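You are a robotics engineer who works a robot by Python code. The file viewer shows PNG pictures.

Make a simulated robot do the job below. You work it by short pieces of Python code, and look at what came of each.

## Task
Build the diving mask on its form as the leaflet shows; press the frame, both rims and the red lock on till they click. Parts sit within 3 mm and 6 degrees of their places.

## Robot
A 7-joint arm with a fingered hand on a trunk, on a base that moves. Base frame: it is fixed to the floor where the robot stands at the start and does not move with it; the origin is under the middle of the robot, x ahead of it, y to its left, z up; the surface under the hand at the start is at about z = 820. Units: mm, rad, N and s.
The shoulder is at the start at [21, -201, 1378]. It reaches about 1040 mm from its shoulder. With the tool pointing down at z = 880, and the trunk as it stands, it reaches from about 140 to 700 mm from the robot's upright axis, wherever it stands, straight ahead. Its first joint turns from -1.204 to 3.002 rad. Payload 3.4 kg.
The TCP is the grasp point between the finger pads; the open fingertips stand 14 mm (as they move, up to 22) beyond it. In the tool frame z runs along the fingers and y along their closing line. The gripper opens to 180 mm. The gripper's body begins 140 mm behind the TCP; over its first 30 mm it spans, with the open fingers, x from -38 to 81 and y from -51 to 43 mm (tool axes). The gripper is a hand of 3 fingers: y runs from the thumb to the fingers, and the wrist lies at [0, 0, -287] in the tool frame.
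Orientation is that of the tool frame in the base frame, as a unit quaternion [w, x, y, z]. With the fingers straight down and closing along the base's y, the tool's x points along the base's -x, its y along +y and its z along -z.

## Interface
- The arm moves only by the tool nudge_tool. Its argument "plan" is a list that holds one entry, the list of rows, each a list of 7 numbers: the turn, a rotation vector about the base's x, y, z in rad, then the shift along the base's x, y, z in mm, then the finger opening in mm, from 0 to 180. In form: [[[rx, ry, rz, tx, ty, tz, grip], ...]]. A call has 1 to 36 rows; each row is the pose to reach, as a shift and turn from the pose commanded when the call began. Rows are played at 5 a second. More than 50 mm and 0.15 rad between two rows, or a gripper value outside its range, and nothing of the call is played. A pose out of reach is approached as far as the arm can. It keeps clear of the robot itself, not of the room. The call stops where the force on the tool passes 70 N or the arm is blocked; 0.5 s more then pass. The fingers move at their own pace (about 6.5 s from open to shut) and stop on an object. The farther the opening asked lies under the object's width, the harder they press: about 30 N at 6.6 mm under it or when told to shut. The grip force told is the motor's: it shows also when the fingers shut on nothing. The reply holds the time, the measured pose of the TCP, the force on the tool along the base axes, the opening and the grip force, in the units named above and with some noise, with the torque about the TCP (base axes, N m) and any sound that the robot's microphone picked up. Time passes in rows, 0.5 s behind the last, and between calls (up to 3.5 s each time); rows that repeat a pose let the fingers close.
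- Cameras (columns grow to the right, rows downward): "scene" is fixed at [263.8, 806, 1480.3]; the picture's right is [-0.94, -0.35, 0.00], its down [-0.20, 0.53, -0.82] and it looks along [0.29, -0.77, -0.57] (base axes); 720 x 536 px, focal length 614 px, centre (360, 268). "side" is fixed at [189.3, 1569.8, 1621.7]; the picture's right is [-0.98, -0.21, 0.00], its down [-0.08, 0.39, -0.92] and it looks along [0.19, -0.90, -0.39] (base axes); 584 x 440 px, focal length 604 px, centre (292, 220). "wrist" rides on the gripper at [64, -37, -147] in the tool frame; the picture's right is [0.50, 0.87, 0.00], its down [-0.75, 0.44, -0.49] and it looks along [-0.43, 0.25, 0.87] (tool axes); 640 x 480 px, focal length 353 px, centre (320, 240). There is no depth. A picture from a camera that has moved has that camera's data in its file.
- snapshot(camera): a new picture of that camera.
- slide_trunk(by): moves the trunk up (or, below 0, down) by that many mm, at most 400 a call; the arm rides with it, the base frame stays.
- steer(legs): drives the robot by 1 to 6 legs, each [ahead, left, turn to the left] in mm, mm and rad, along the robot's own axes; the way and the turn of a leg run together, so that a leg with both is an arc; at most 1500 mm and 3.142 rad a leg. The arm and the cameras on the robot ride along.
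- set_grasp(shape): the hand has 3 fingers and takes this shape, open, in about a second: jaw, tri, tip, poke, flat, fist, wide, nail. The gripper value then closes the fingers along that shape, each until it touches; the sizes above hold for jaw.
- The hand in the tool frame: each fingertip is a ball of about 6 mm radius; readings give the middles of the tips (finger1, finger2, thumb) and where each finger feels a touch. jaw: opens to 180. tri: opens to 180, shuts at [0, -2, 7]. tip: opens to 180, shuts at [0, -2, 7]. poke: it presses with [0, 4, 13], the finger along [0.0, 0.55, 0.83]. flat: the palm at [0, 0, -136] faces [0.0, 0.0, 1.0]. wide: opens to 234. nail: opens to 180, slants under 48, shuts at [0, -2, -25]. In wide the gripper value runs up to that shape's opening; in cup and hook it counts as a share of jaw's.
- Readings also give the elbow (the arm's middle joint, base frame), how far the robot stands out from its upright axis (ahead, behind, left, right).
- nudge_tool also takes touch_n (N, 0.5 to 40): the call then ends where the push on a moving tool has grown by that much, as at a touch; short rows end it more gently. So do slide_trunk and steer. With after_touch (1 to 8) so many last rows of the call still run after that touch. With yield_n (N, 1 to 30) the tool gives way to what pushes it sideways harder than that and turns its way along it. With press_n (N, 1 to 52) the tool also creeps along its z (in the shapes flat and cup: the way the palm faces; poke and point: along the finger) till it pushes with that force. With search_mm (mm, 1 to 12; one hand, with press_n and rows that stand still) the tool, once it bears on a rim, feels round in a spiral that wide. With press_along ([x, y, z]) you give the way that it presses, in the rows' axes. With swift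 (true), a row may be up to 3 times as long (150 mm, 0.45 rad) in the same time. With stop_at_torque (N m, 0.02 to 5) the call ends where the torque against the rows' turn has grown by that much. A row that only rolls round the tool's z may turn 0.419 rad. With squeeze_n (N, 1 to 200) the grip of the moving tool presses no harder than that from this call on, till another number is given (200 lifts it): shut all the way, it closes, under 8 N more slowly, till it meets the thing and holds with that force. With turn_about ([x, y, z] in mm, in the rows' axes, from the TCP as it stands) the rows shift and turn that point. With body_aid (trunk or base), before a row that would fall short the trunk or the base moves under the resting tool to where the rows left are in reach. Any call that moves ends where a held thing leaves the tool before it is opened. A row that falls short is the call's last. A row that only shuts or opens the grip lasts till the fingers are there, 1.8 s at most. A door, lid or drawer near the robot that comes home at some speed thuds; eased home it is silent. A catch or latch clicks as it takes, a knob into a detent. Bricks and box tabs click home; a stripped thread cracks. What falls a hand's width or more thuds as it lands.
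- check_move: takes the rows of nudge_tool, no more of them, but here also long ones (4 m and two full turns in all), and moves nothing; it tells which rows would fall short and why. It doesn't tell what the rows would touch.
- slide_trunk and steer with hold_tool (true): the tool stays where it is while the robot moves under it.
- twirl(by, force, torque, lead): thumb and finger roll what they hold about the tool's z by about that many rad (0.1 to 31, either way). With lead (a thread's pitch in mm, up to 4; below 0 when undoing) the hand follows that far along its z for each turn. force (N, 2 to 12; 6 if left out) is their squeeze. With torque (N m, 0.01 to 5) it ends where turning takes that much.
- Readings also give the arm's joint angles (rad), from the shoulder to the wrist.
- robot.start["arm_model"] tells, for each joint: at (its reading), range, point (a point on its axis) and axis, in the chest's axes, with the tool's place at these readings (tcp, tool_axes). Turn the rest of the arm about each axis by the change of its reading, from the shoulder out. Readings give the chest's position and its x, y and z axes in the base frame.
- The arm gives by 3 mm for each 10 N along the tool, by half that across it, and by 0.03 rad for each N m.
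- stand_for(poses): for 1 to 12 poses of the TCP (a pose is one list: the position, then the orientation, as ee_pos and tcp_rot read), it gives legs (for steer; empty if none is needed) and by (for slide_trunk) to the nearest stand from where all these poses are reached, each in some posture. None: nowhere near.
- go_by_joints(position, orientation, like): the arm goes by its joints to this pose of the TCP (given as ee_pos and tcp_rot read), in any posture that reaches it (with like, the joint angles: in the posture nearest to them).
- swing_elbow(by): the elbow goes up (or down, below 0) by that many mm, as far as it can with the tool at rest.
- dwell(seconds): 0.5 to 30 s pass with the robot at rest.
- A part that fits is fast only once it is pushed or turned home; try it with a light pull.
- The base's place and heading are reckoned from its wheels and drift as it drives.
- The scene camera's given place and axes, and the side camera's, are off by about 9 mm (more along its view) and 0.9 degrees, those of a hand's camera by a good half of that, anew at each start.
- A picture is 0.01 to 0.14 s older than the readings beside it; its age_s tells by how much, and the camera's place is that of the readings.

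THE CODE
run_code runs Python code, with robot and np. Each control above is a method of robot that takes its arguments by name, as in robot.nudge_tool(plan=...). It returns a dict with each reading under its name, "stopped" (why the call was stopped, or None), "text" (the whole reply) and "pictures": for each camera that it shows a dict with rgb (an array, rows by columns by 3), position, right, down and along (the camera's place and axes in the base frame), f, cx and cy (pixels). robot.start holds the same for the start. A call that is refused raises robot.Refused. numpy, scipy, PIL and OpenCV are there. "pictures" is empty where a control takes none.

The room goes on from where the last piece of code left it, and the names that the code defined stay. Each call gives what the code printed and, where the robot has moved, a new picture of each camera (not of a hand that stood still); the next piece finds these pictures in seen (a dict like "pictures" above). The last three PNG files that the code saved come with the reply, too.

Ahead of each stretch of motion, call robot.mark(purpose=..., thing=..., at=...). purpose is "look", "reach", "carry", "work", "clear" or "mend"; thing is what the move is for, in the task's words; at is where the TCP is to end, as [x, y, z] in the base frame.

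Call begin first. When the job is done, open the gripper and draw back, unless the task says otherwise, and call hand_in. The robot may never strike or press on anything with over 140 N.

Request:
begin()

```text
The code runs in /workdir/runs/start0.
clock: 0.0
ee_pos: [499.5, -440.3, 1077.1]
tcp_rot: [-0.001, 0.0, 1.0, 0.001]
wrist_force: [0.5, 0.4, 0.4]
wrist_torque: [0.01, 0.02, -0.01]
finger_gap: 180.1
gripper_force: 0.0
shape: jaw
fingertips: [[82.9, 47.8, 7.0], [-82.5, 47.7, 6.6], [-0.2, -96.8, 6.6]]
joint angles: [1.213, 1.255, -1.131, 1.545, -1.688, 1.665, 1.831]
elbow: [160.4, -557.8, 1340.6]
trunk travel left (down, up): [-483.0, 59.0]
robot x, y, heading: [-0.8, -0.7, -0.003]
stands out: [591.0, 259.0, 248.0, 635.0]
chest position: [5.0, -9.2, 1377.3]
chest axes: [[1.0, 0.0, -0.0042], [0.0, 1.0, 0.006], [0.0042, -0.006, 1.0]]
at 0 s; pictures: scene, wrist, side
```

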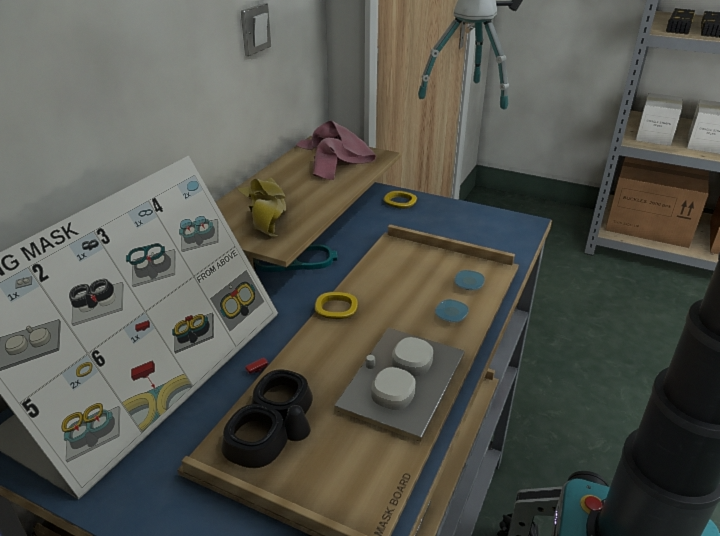

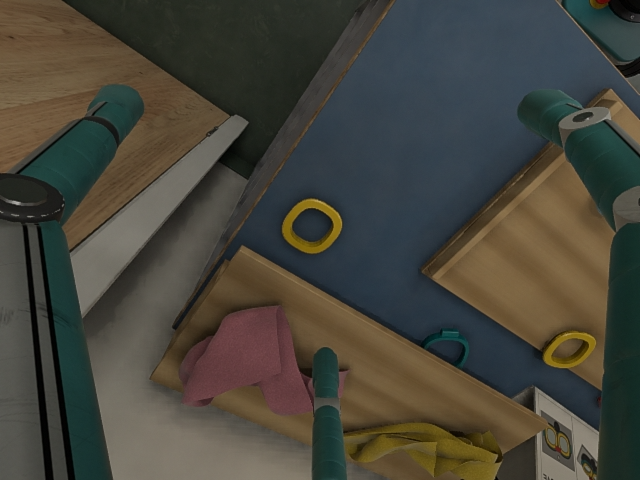

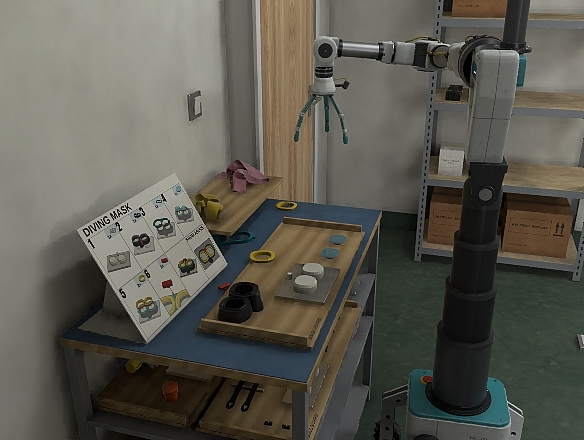

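```python
from PIL import Image
import numpy as np
print(robot.start.keys())
for k,v in robot.start.items():
    if k not in('pictures',): print(k, v)
P=robot.start['pictures']
for k,v in P.items():
    print(k,{a:b for a,b in v.items() if a!='rgb'})
def crop(p,box,s,name):
    im=Image.fromarray(p['rgb'] if isinstance(p,dict) else p).crop(box)
    im=im.resize((int(im.width*s),int(im.height*s)),Image.LANCZOS); im.save(name)
crop(P['scene'],(0,140,290,510),4,'a.png')
crop(P['scene'],(200,230,520,480),4,'b.png')
crop(P['side'],(70,160,370,360),4,'c.png')
```

```text
dict_keys(['stopped', 'text', 'clock', 'ee_pos', 'tcp_rot', 'wrist_force', 'wrist_torque', 'finger_gap', 'gripper_force', 'shape', 'fingertips', 'joint angles', 'elbow', 'trunk travel left (down, up)', 'robot x, y, heading', 'stands out', 'chest position', 'chest axes', 'pictures', 'arm_model'])
stopped None
text clock: 0.0
ee_pos: [499.5, -440.3, 1077.1]
tcp_rot: [-0.001, 0.0, 1.0, 0.001]
wrist_force: [0.5, 0.4, 0.4]
wrist_torque: [0.01, 0.02, -0.01]
finger_gap: 180.1
gripper_force: 0.0
shape: jaw
fingertips: [[82.9, 47.8, 7.0], [-82.5, 47.7, 6.6], [-0.2, -96.8, 6.6]]
joint angles: [1.213, 1.255, -1.131, 1.545, -1.688, 1.665, 1.831]
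elbow: [160.4, -557.8, 1340.6]
trunk travel left (down, up): [-483.0, 59.0]
robot x, y, heading: [-0.8, -0.7, -0.003]
stands out: [591.0, 259.0, 248.0, 635.0]
chest position: [5.0, -9.2, 1377.3]
chest axes: [[1.0, 0.0, -0.0042], [0.0, 1.0, 0.006], [0.0042, -0.006, 1.0]]
clock 0.0
ee_pos [499.5, -440.3, 1077.1]
tcp_rot [-0.001, 0.0, 1.0, 0.001]
wrist_force [0.5, 0.4, 0.4]
wrist_torque [0.01, 0.02, -0.01]
finger_gap 180.1
gripper_force 0.0
shape jaw
fingertips [[82.9, 47.8, 7.0], [-82.5, 47.7, 6.6], [-0.2, -96.8, 6.6]]
joint angles [1.213, 1.255, -1.131, 1.545, -1.688, 1.665, 1.831]
elbow [160.4, -557.8, 1340.6]
trunk travel left (down, up) [-483.0, 59.0]
robot x, y, heading [-0.8, -0.7, -0.003]
stands out [591.0, 259.0, 248.0, 635.0]
chest position [5.0, -9.2, 1377.3]
chest axes [[1.0, 0.0, -0.0042], [0.0, 1.0, 0.006], [0.0042, -0.006, 1.0]]
arm_model {'at': [1.2137, 1.25576, -1.13062, 1.54479, -1.68808, 1.66504, 1.83015], 'range': [[-1.15192, 2.96706], [-0.40143, 2.56563], [-2.56563, 2.56563], [0.03491, 2.51327], [-2.86234, 2.86234], [-2.00713, 2.00713], [-3.00197, 3.00197]], 'point': [[16.9, -117.7, 1.3], [16.9, -192.7, 1.8], [50.4, -302.5, -10.0], [159.3, -549.8, -34.3], [277.2, -551.4, -26.7], [492.5, -425.4, -4.2], [492.8, -426.0, -59.2]], 'axis': [[0.0, -1.0, 0.006], [-0.3474, -0.0056, -0.9377], [0.2905, -0.9514, -0.1019], [-0.0657, -0.1261, 0.9898], [0.9618, 0.2561, 0.0964], [-0.2561, 0.9666, -0.0122], [0.0054, -0.0112, -0.9999]], 'slides': [False, False, False, False, False, False, False], 'tcp': [494.0, -428.6, -291.4], 'tool_axes': [[-1.0, 0.0004, -0.0054], [0.0004, 0.9999, -0.0112], [0.0054, -0.0112, -0.9999]]}
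scene {'position': array([ 263.8,  806. , 1480.3]), 'right': array([-0.9363, -0.3511,  0.    ]), 'down': array([-0.1985,  0.5294, -0.8248]), 'along': array([ 0.2896, -0.7723, -0.5654]), 'f': 614.1, 'cx': 360.0, 'cy': 268.0, 'age_s': 0.053}
wrist {'position': array([ 434.7, -477.8, 1223.5]), 'right': array([-0.5007,  0.8656,  0.0014]), 'down': array([0.7547, 0.4357, 0.4905]), 'along': array([ 0.424 ,  0.2466, -0.8715]), 'f': 352.7, 'cx': 320.0, 'cy': 240.0, 'age_s': 0.023}
side {'position': array([ 189.3, 1569.8, 1621.7]), 'right': array([-0.9784, -0.2069,  0.    ]), 'down': array([-0.0814,  0.3851, -0.9193]), 'along': array([ 0.1902, -0.8994, -0.3936]), 'f': 604.4, 'cx': 292.0, 'cy': 220.0, 'age_s': 0.033}
at 0 s; pictures: a.png, b.png, c.png
```

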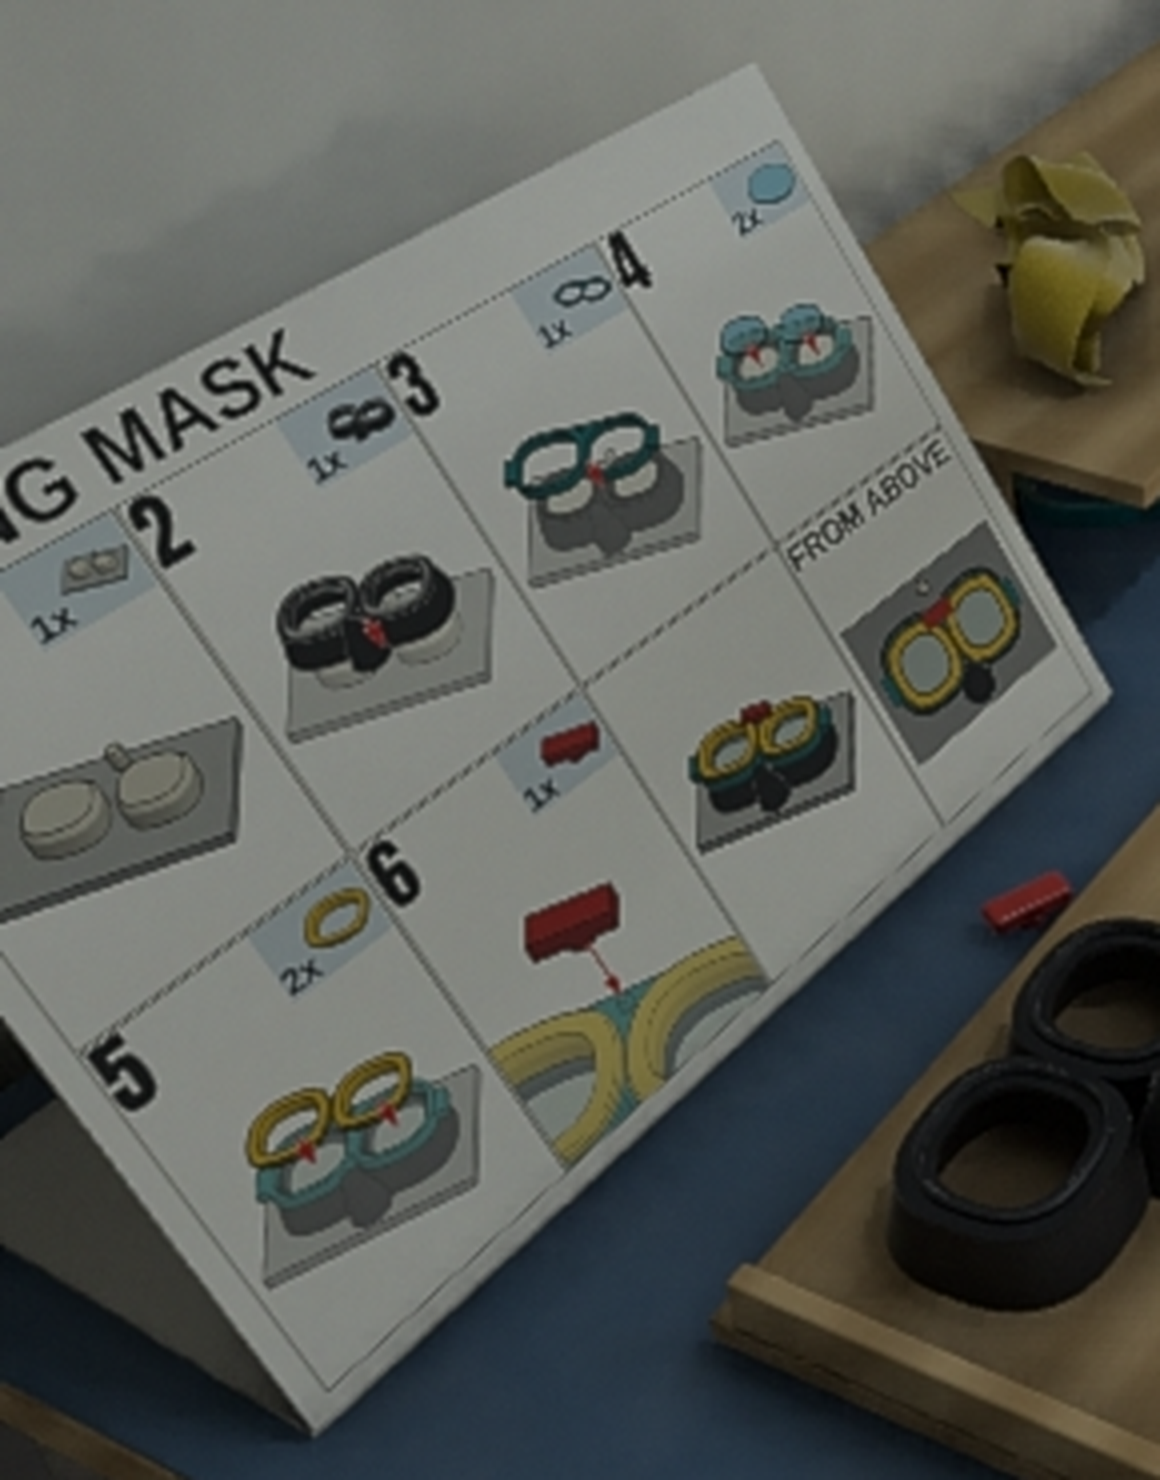

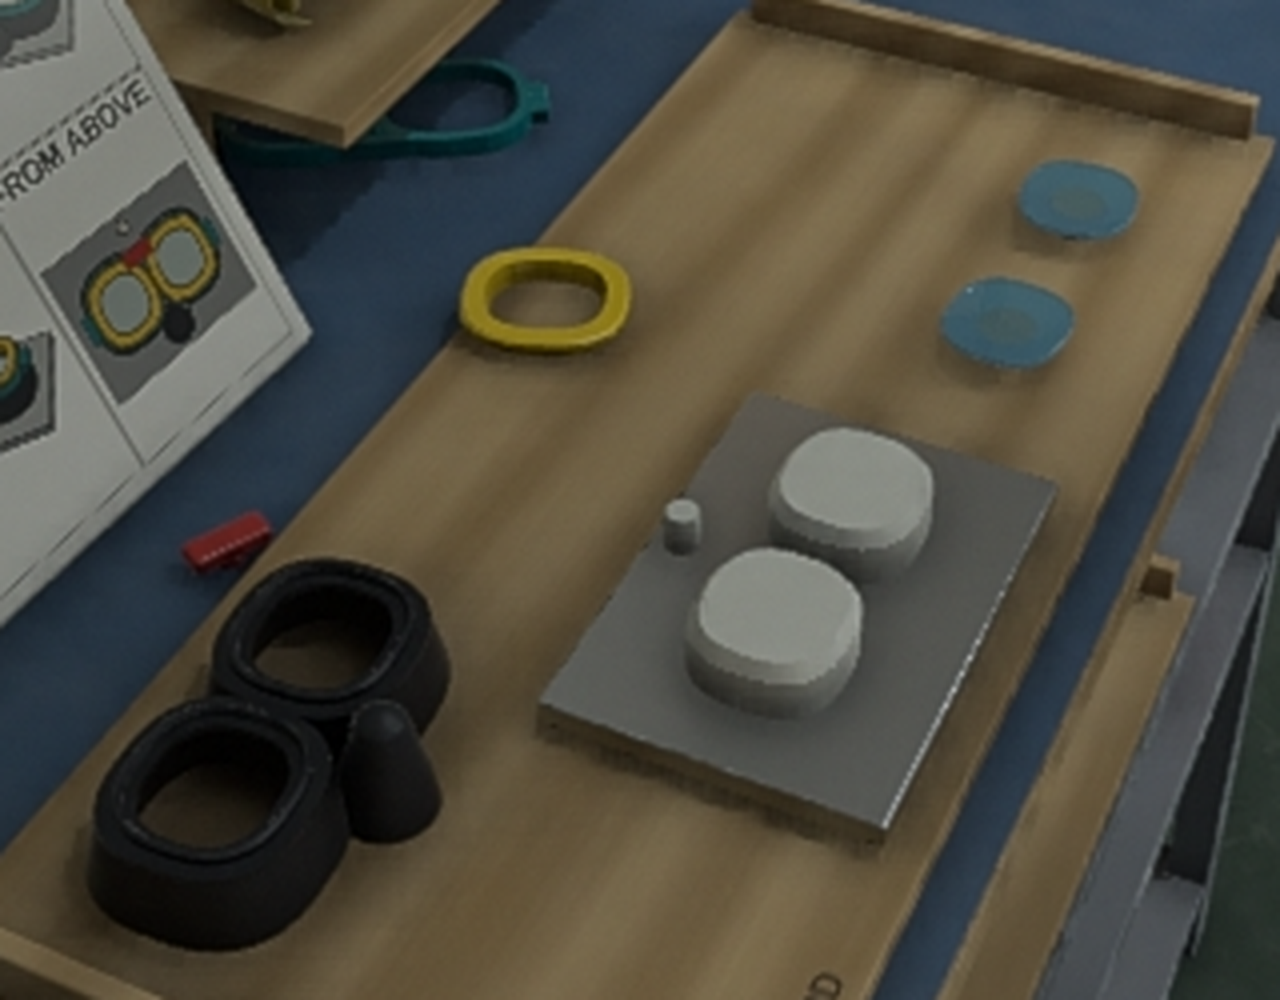

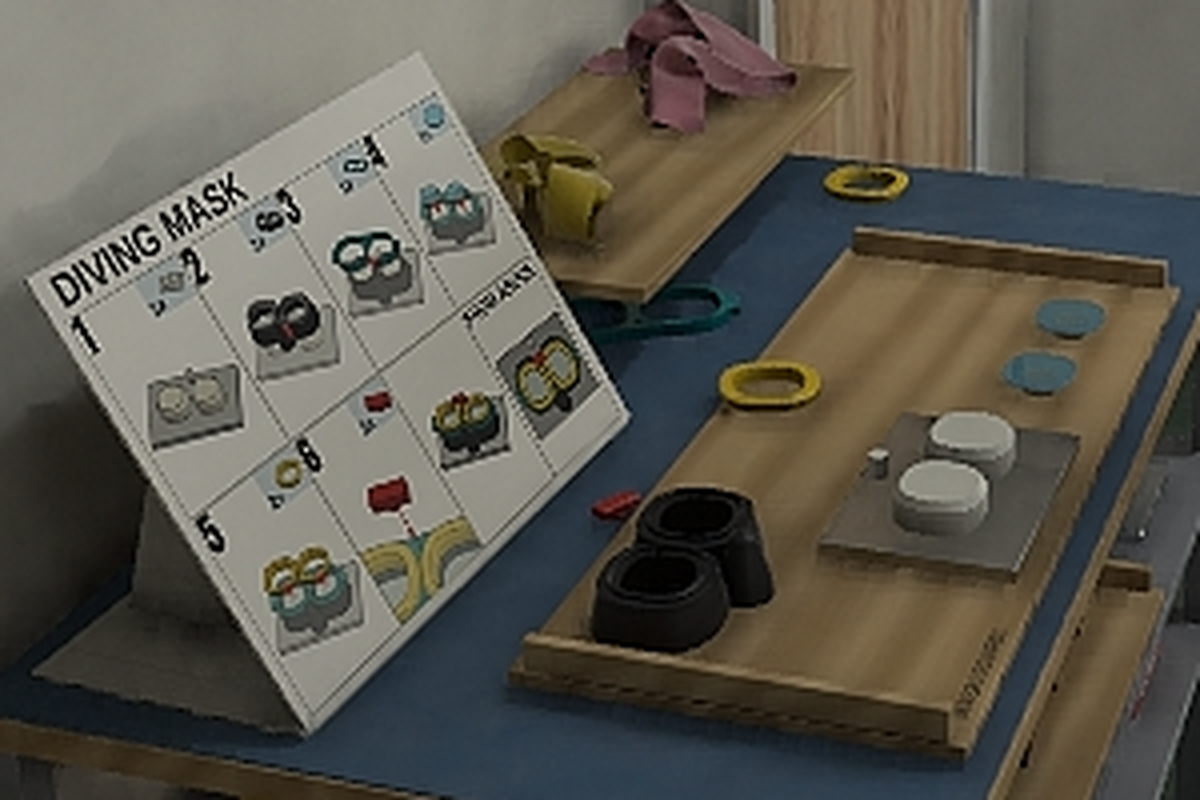

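```python
import cv2
from scipy.spatial.transform import Rotation as Rot
def snap(cam,n=1):
    acc=None
    for i in range(n):
        r=robot.snapshot(camera=cam); p=r['pictures'][cam]
        a=p['rgb'].astype(float); acc=a if acc is None else acc+a
    q=dict(p); q['rgb']=(acc/n).round().astype(np.uint8); q['r']={k:v for k,v in r.items() if k!='pictures'}
    return q
S0=snap('scene',6); D0=snap('side',6); W0=snap('wrist',6)
print(W0['r']['text'])
def crop(p,box,s,name,gain=1.0,gamma=1.0,grid=0):
    a=p['rgb'] if isinstance(p,dict) else p
    a=(np.clip((a/255.*gain),0,1)**gamma*255).astype(np.uint8)
    im=Image.fromarray(a).crop(box)
    im=im.resize((int(im.width*s),int(im.height*s)),Image.BICUBIC)
    if grid:
        from PIL import ImageDraw
        d=ImageDraw.Draw(im)
        for x in range((box[0]//grid+1)*grid,box[2],grid):
            X=(x-box[0]+.5)*s; d.line([(X,0),(X,8)],fill=(255,255,0)); d.text((X+2,8),str(x),fill=(255,255,0))
            for y in range((box[1]//grid+1)*grid,box[3],grid):
                Y=(y-box[1]+.5)*s; d.line([(X-2,Y),(X+2,Y)],fill=(255,255,0));d.line([(X,Y-2),(X,Y+2)],fill=(255,255,0))
        for y in range((box[1]//grid+1)*grid,box[3],grid):
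            Y=(y-box[1]+.5)*s; d.line([(0,Y),(8,Y)],fill=(255,255,0)); d.text((10,Y-5),str(y),fill=(255,255,0))
    im.save(name); return im
crop(S0,(90,300,270,440),7,'a.png',1.5)
crop(S0,(230,340,330,420),12,'b.png',1.6,0.8,10)
crop(W0,(400,280,640,480),5,'c.png',1.5,0.8,20)
```

```text
taken
at 0 s; pictures: a.png, b.png, c.png
```

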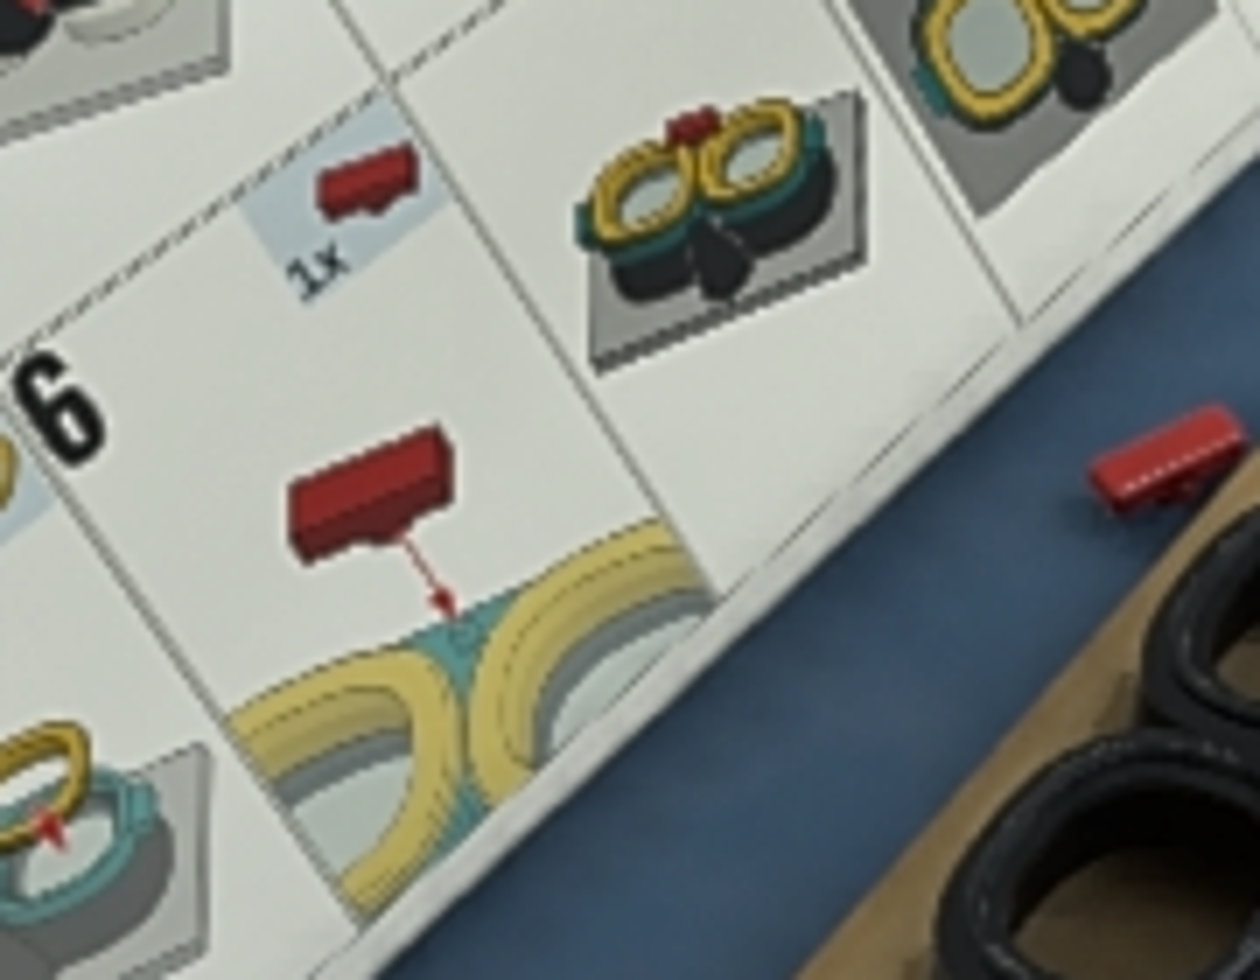

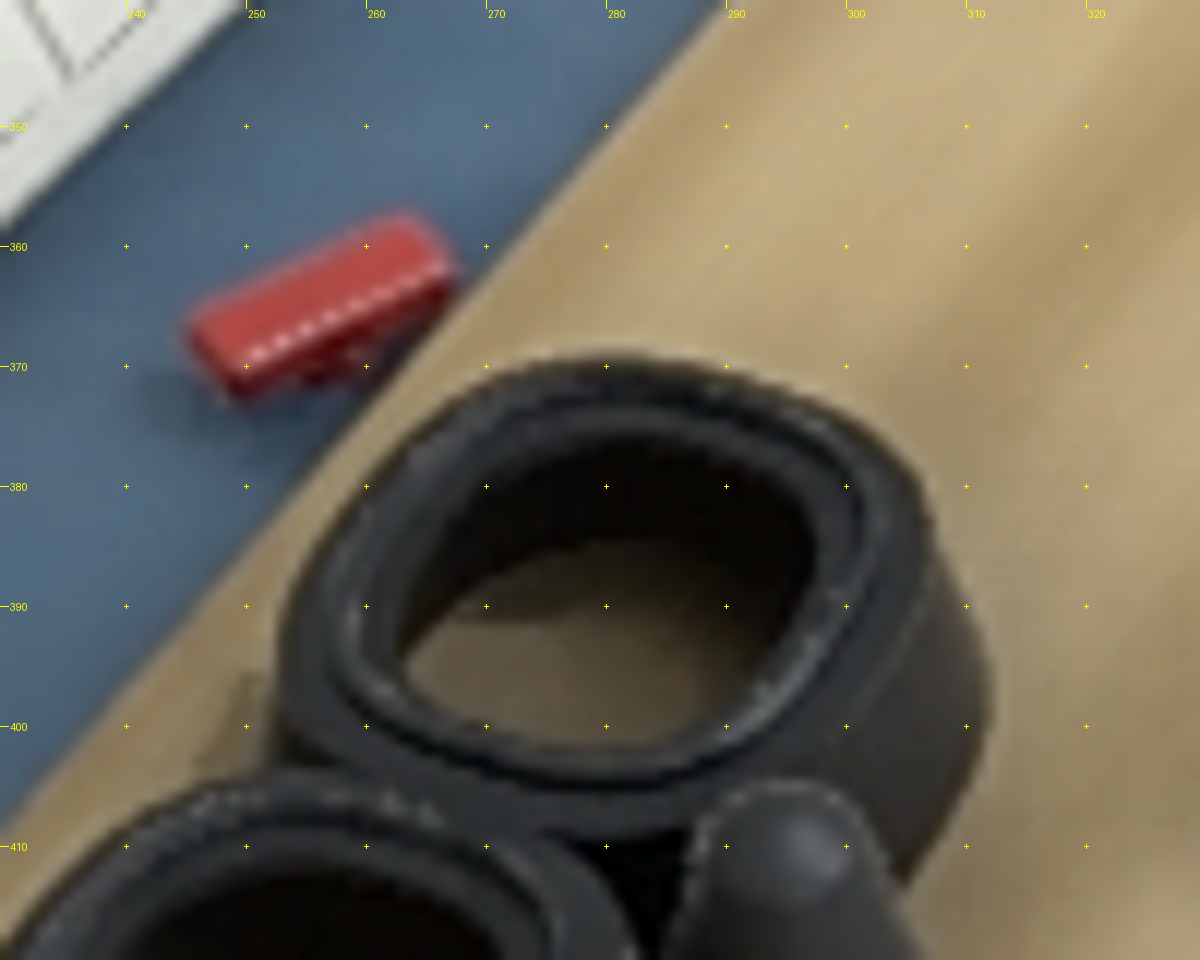

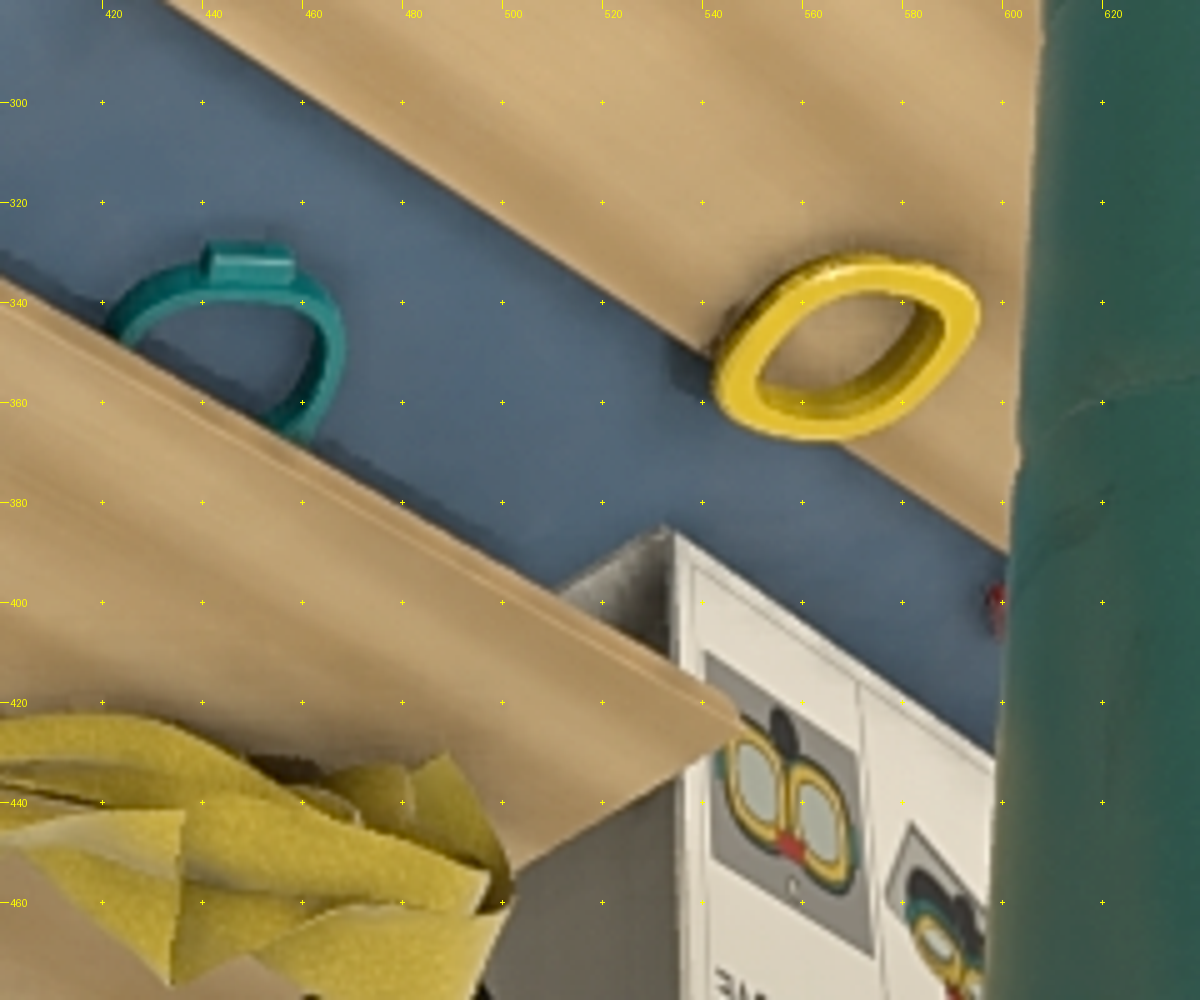

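```python
crop(S0,(230,120,560,340),4,'a.png',1.5,0.9,20)
crop(S0,(160,310,490,536),4,'b.png',1.5,0.9,20)
crop(D0,(170,160,400,370),6,'c.png',1.5,0.9,10)
```

```text
at 0 s; pictures: a.png, b.png, c.png
```

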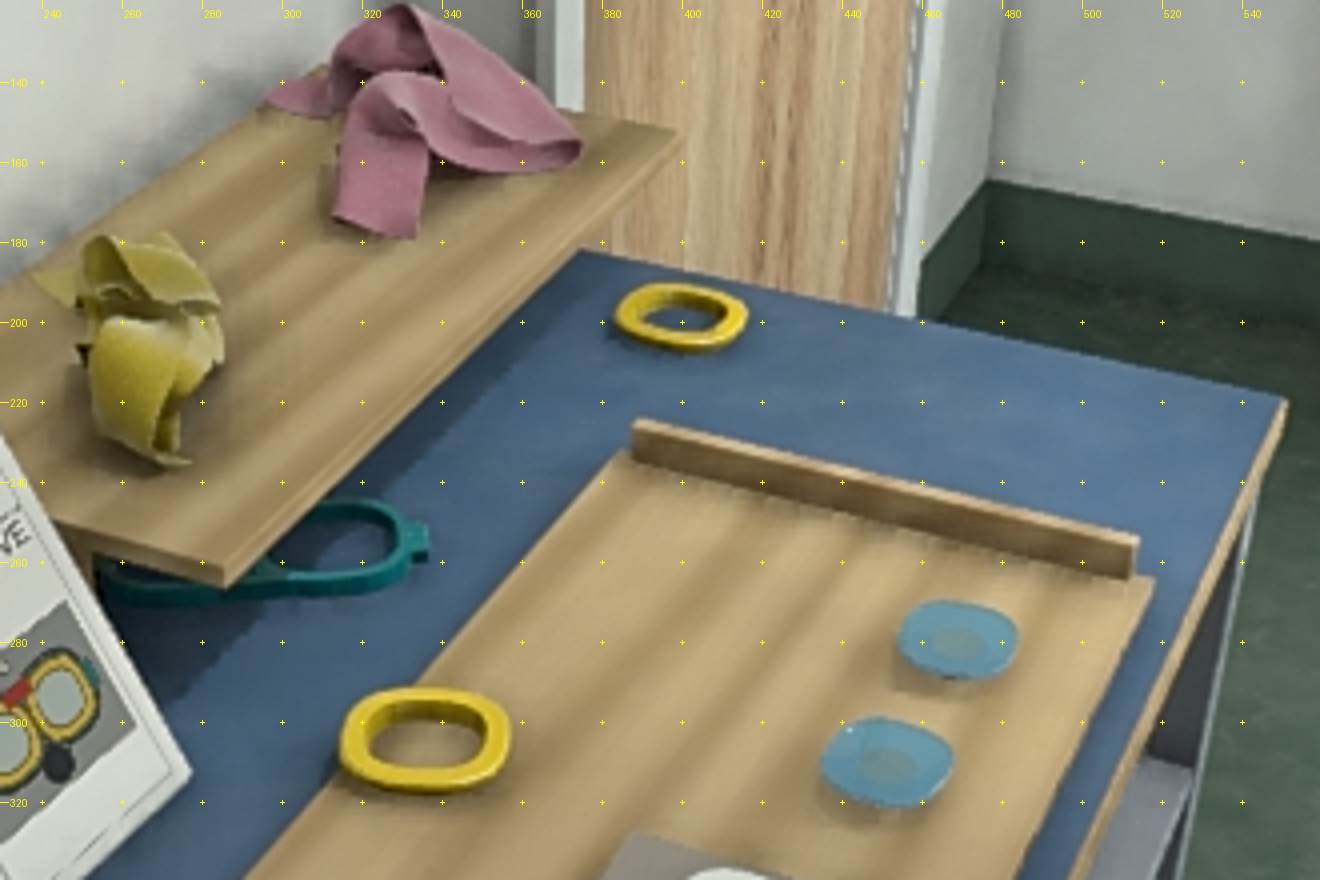

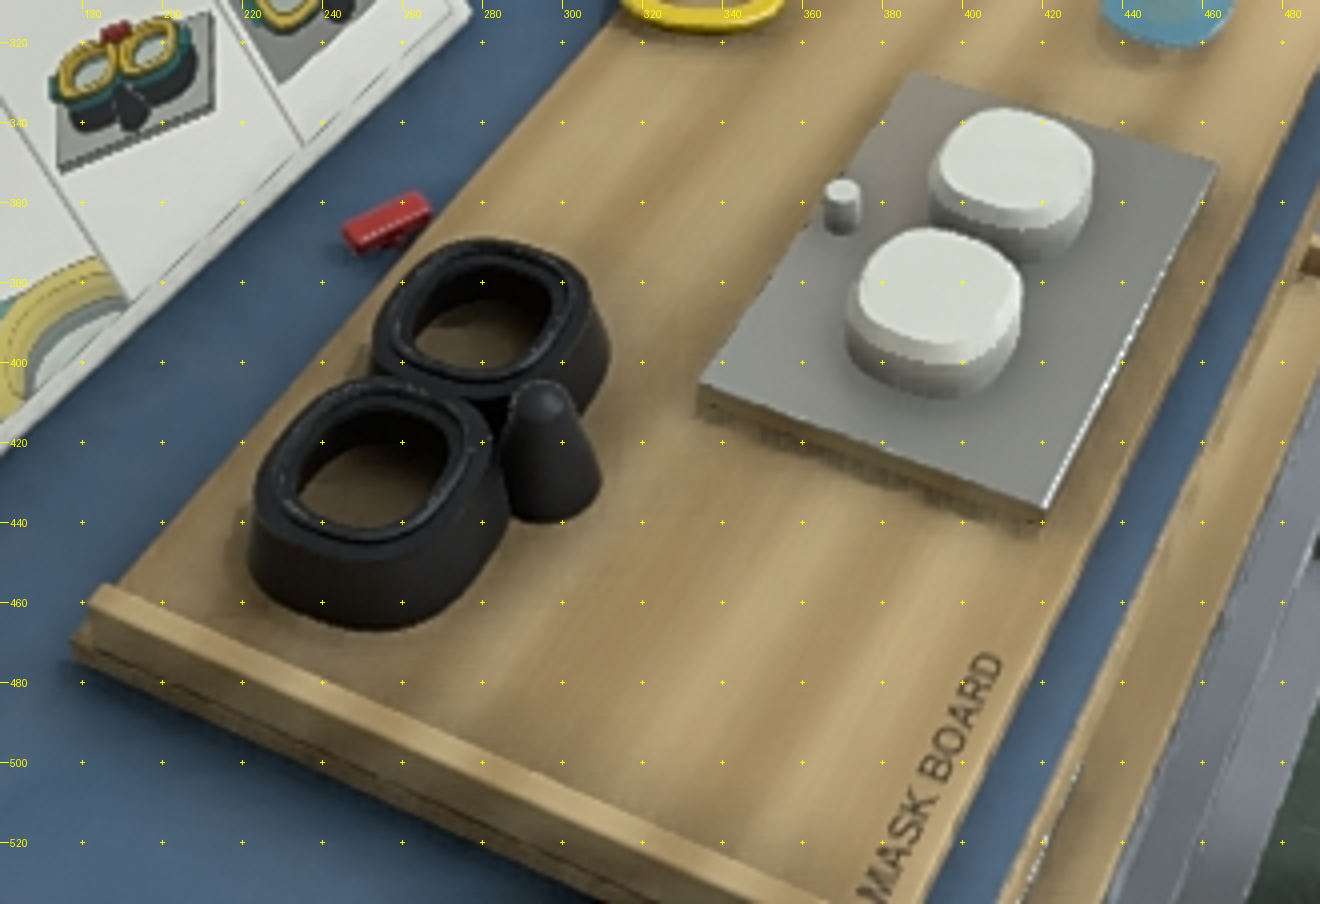

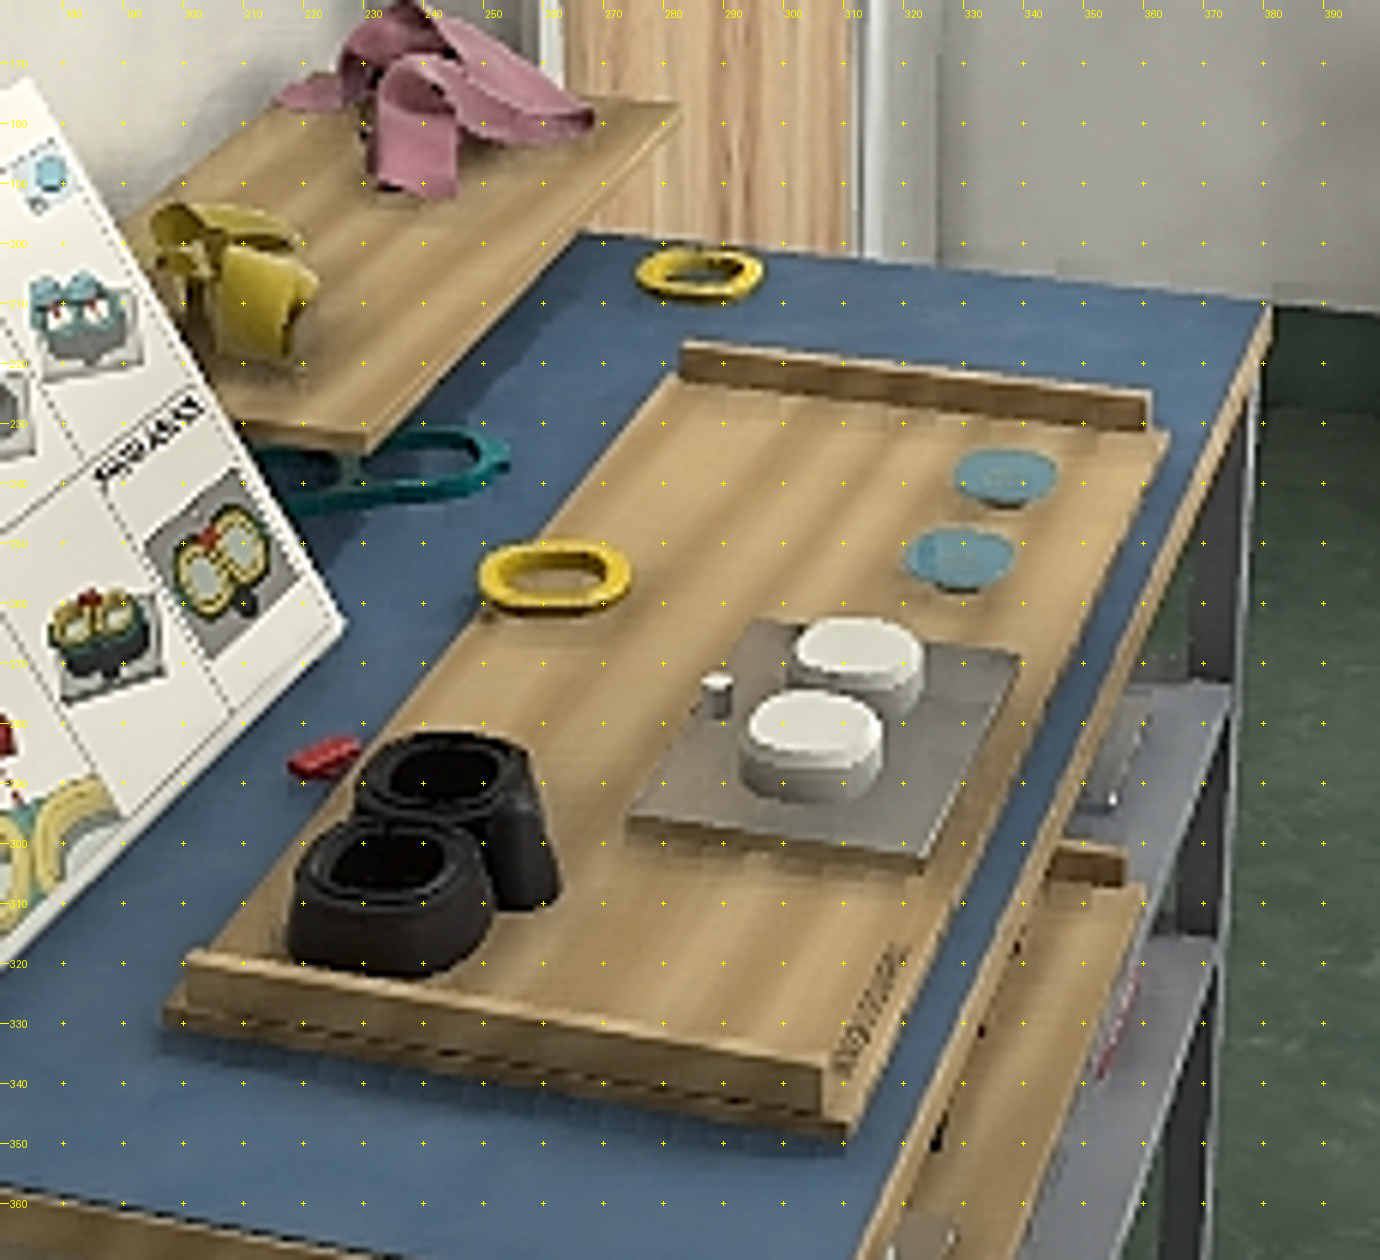

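```python
crop(W0,(200,60,640,480),3,'a.png',1.5,0.9,20)
crop(S0,(400,0,540,130),8,'b.png',1.5,0.9,10)
crop(D0,(280,60,370,160),10,'c.png',1.5,0.9,10)
```

```text
at 0 s; pictures: a.png, b.png, c.png
```

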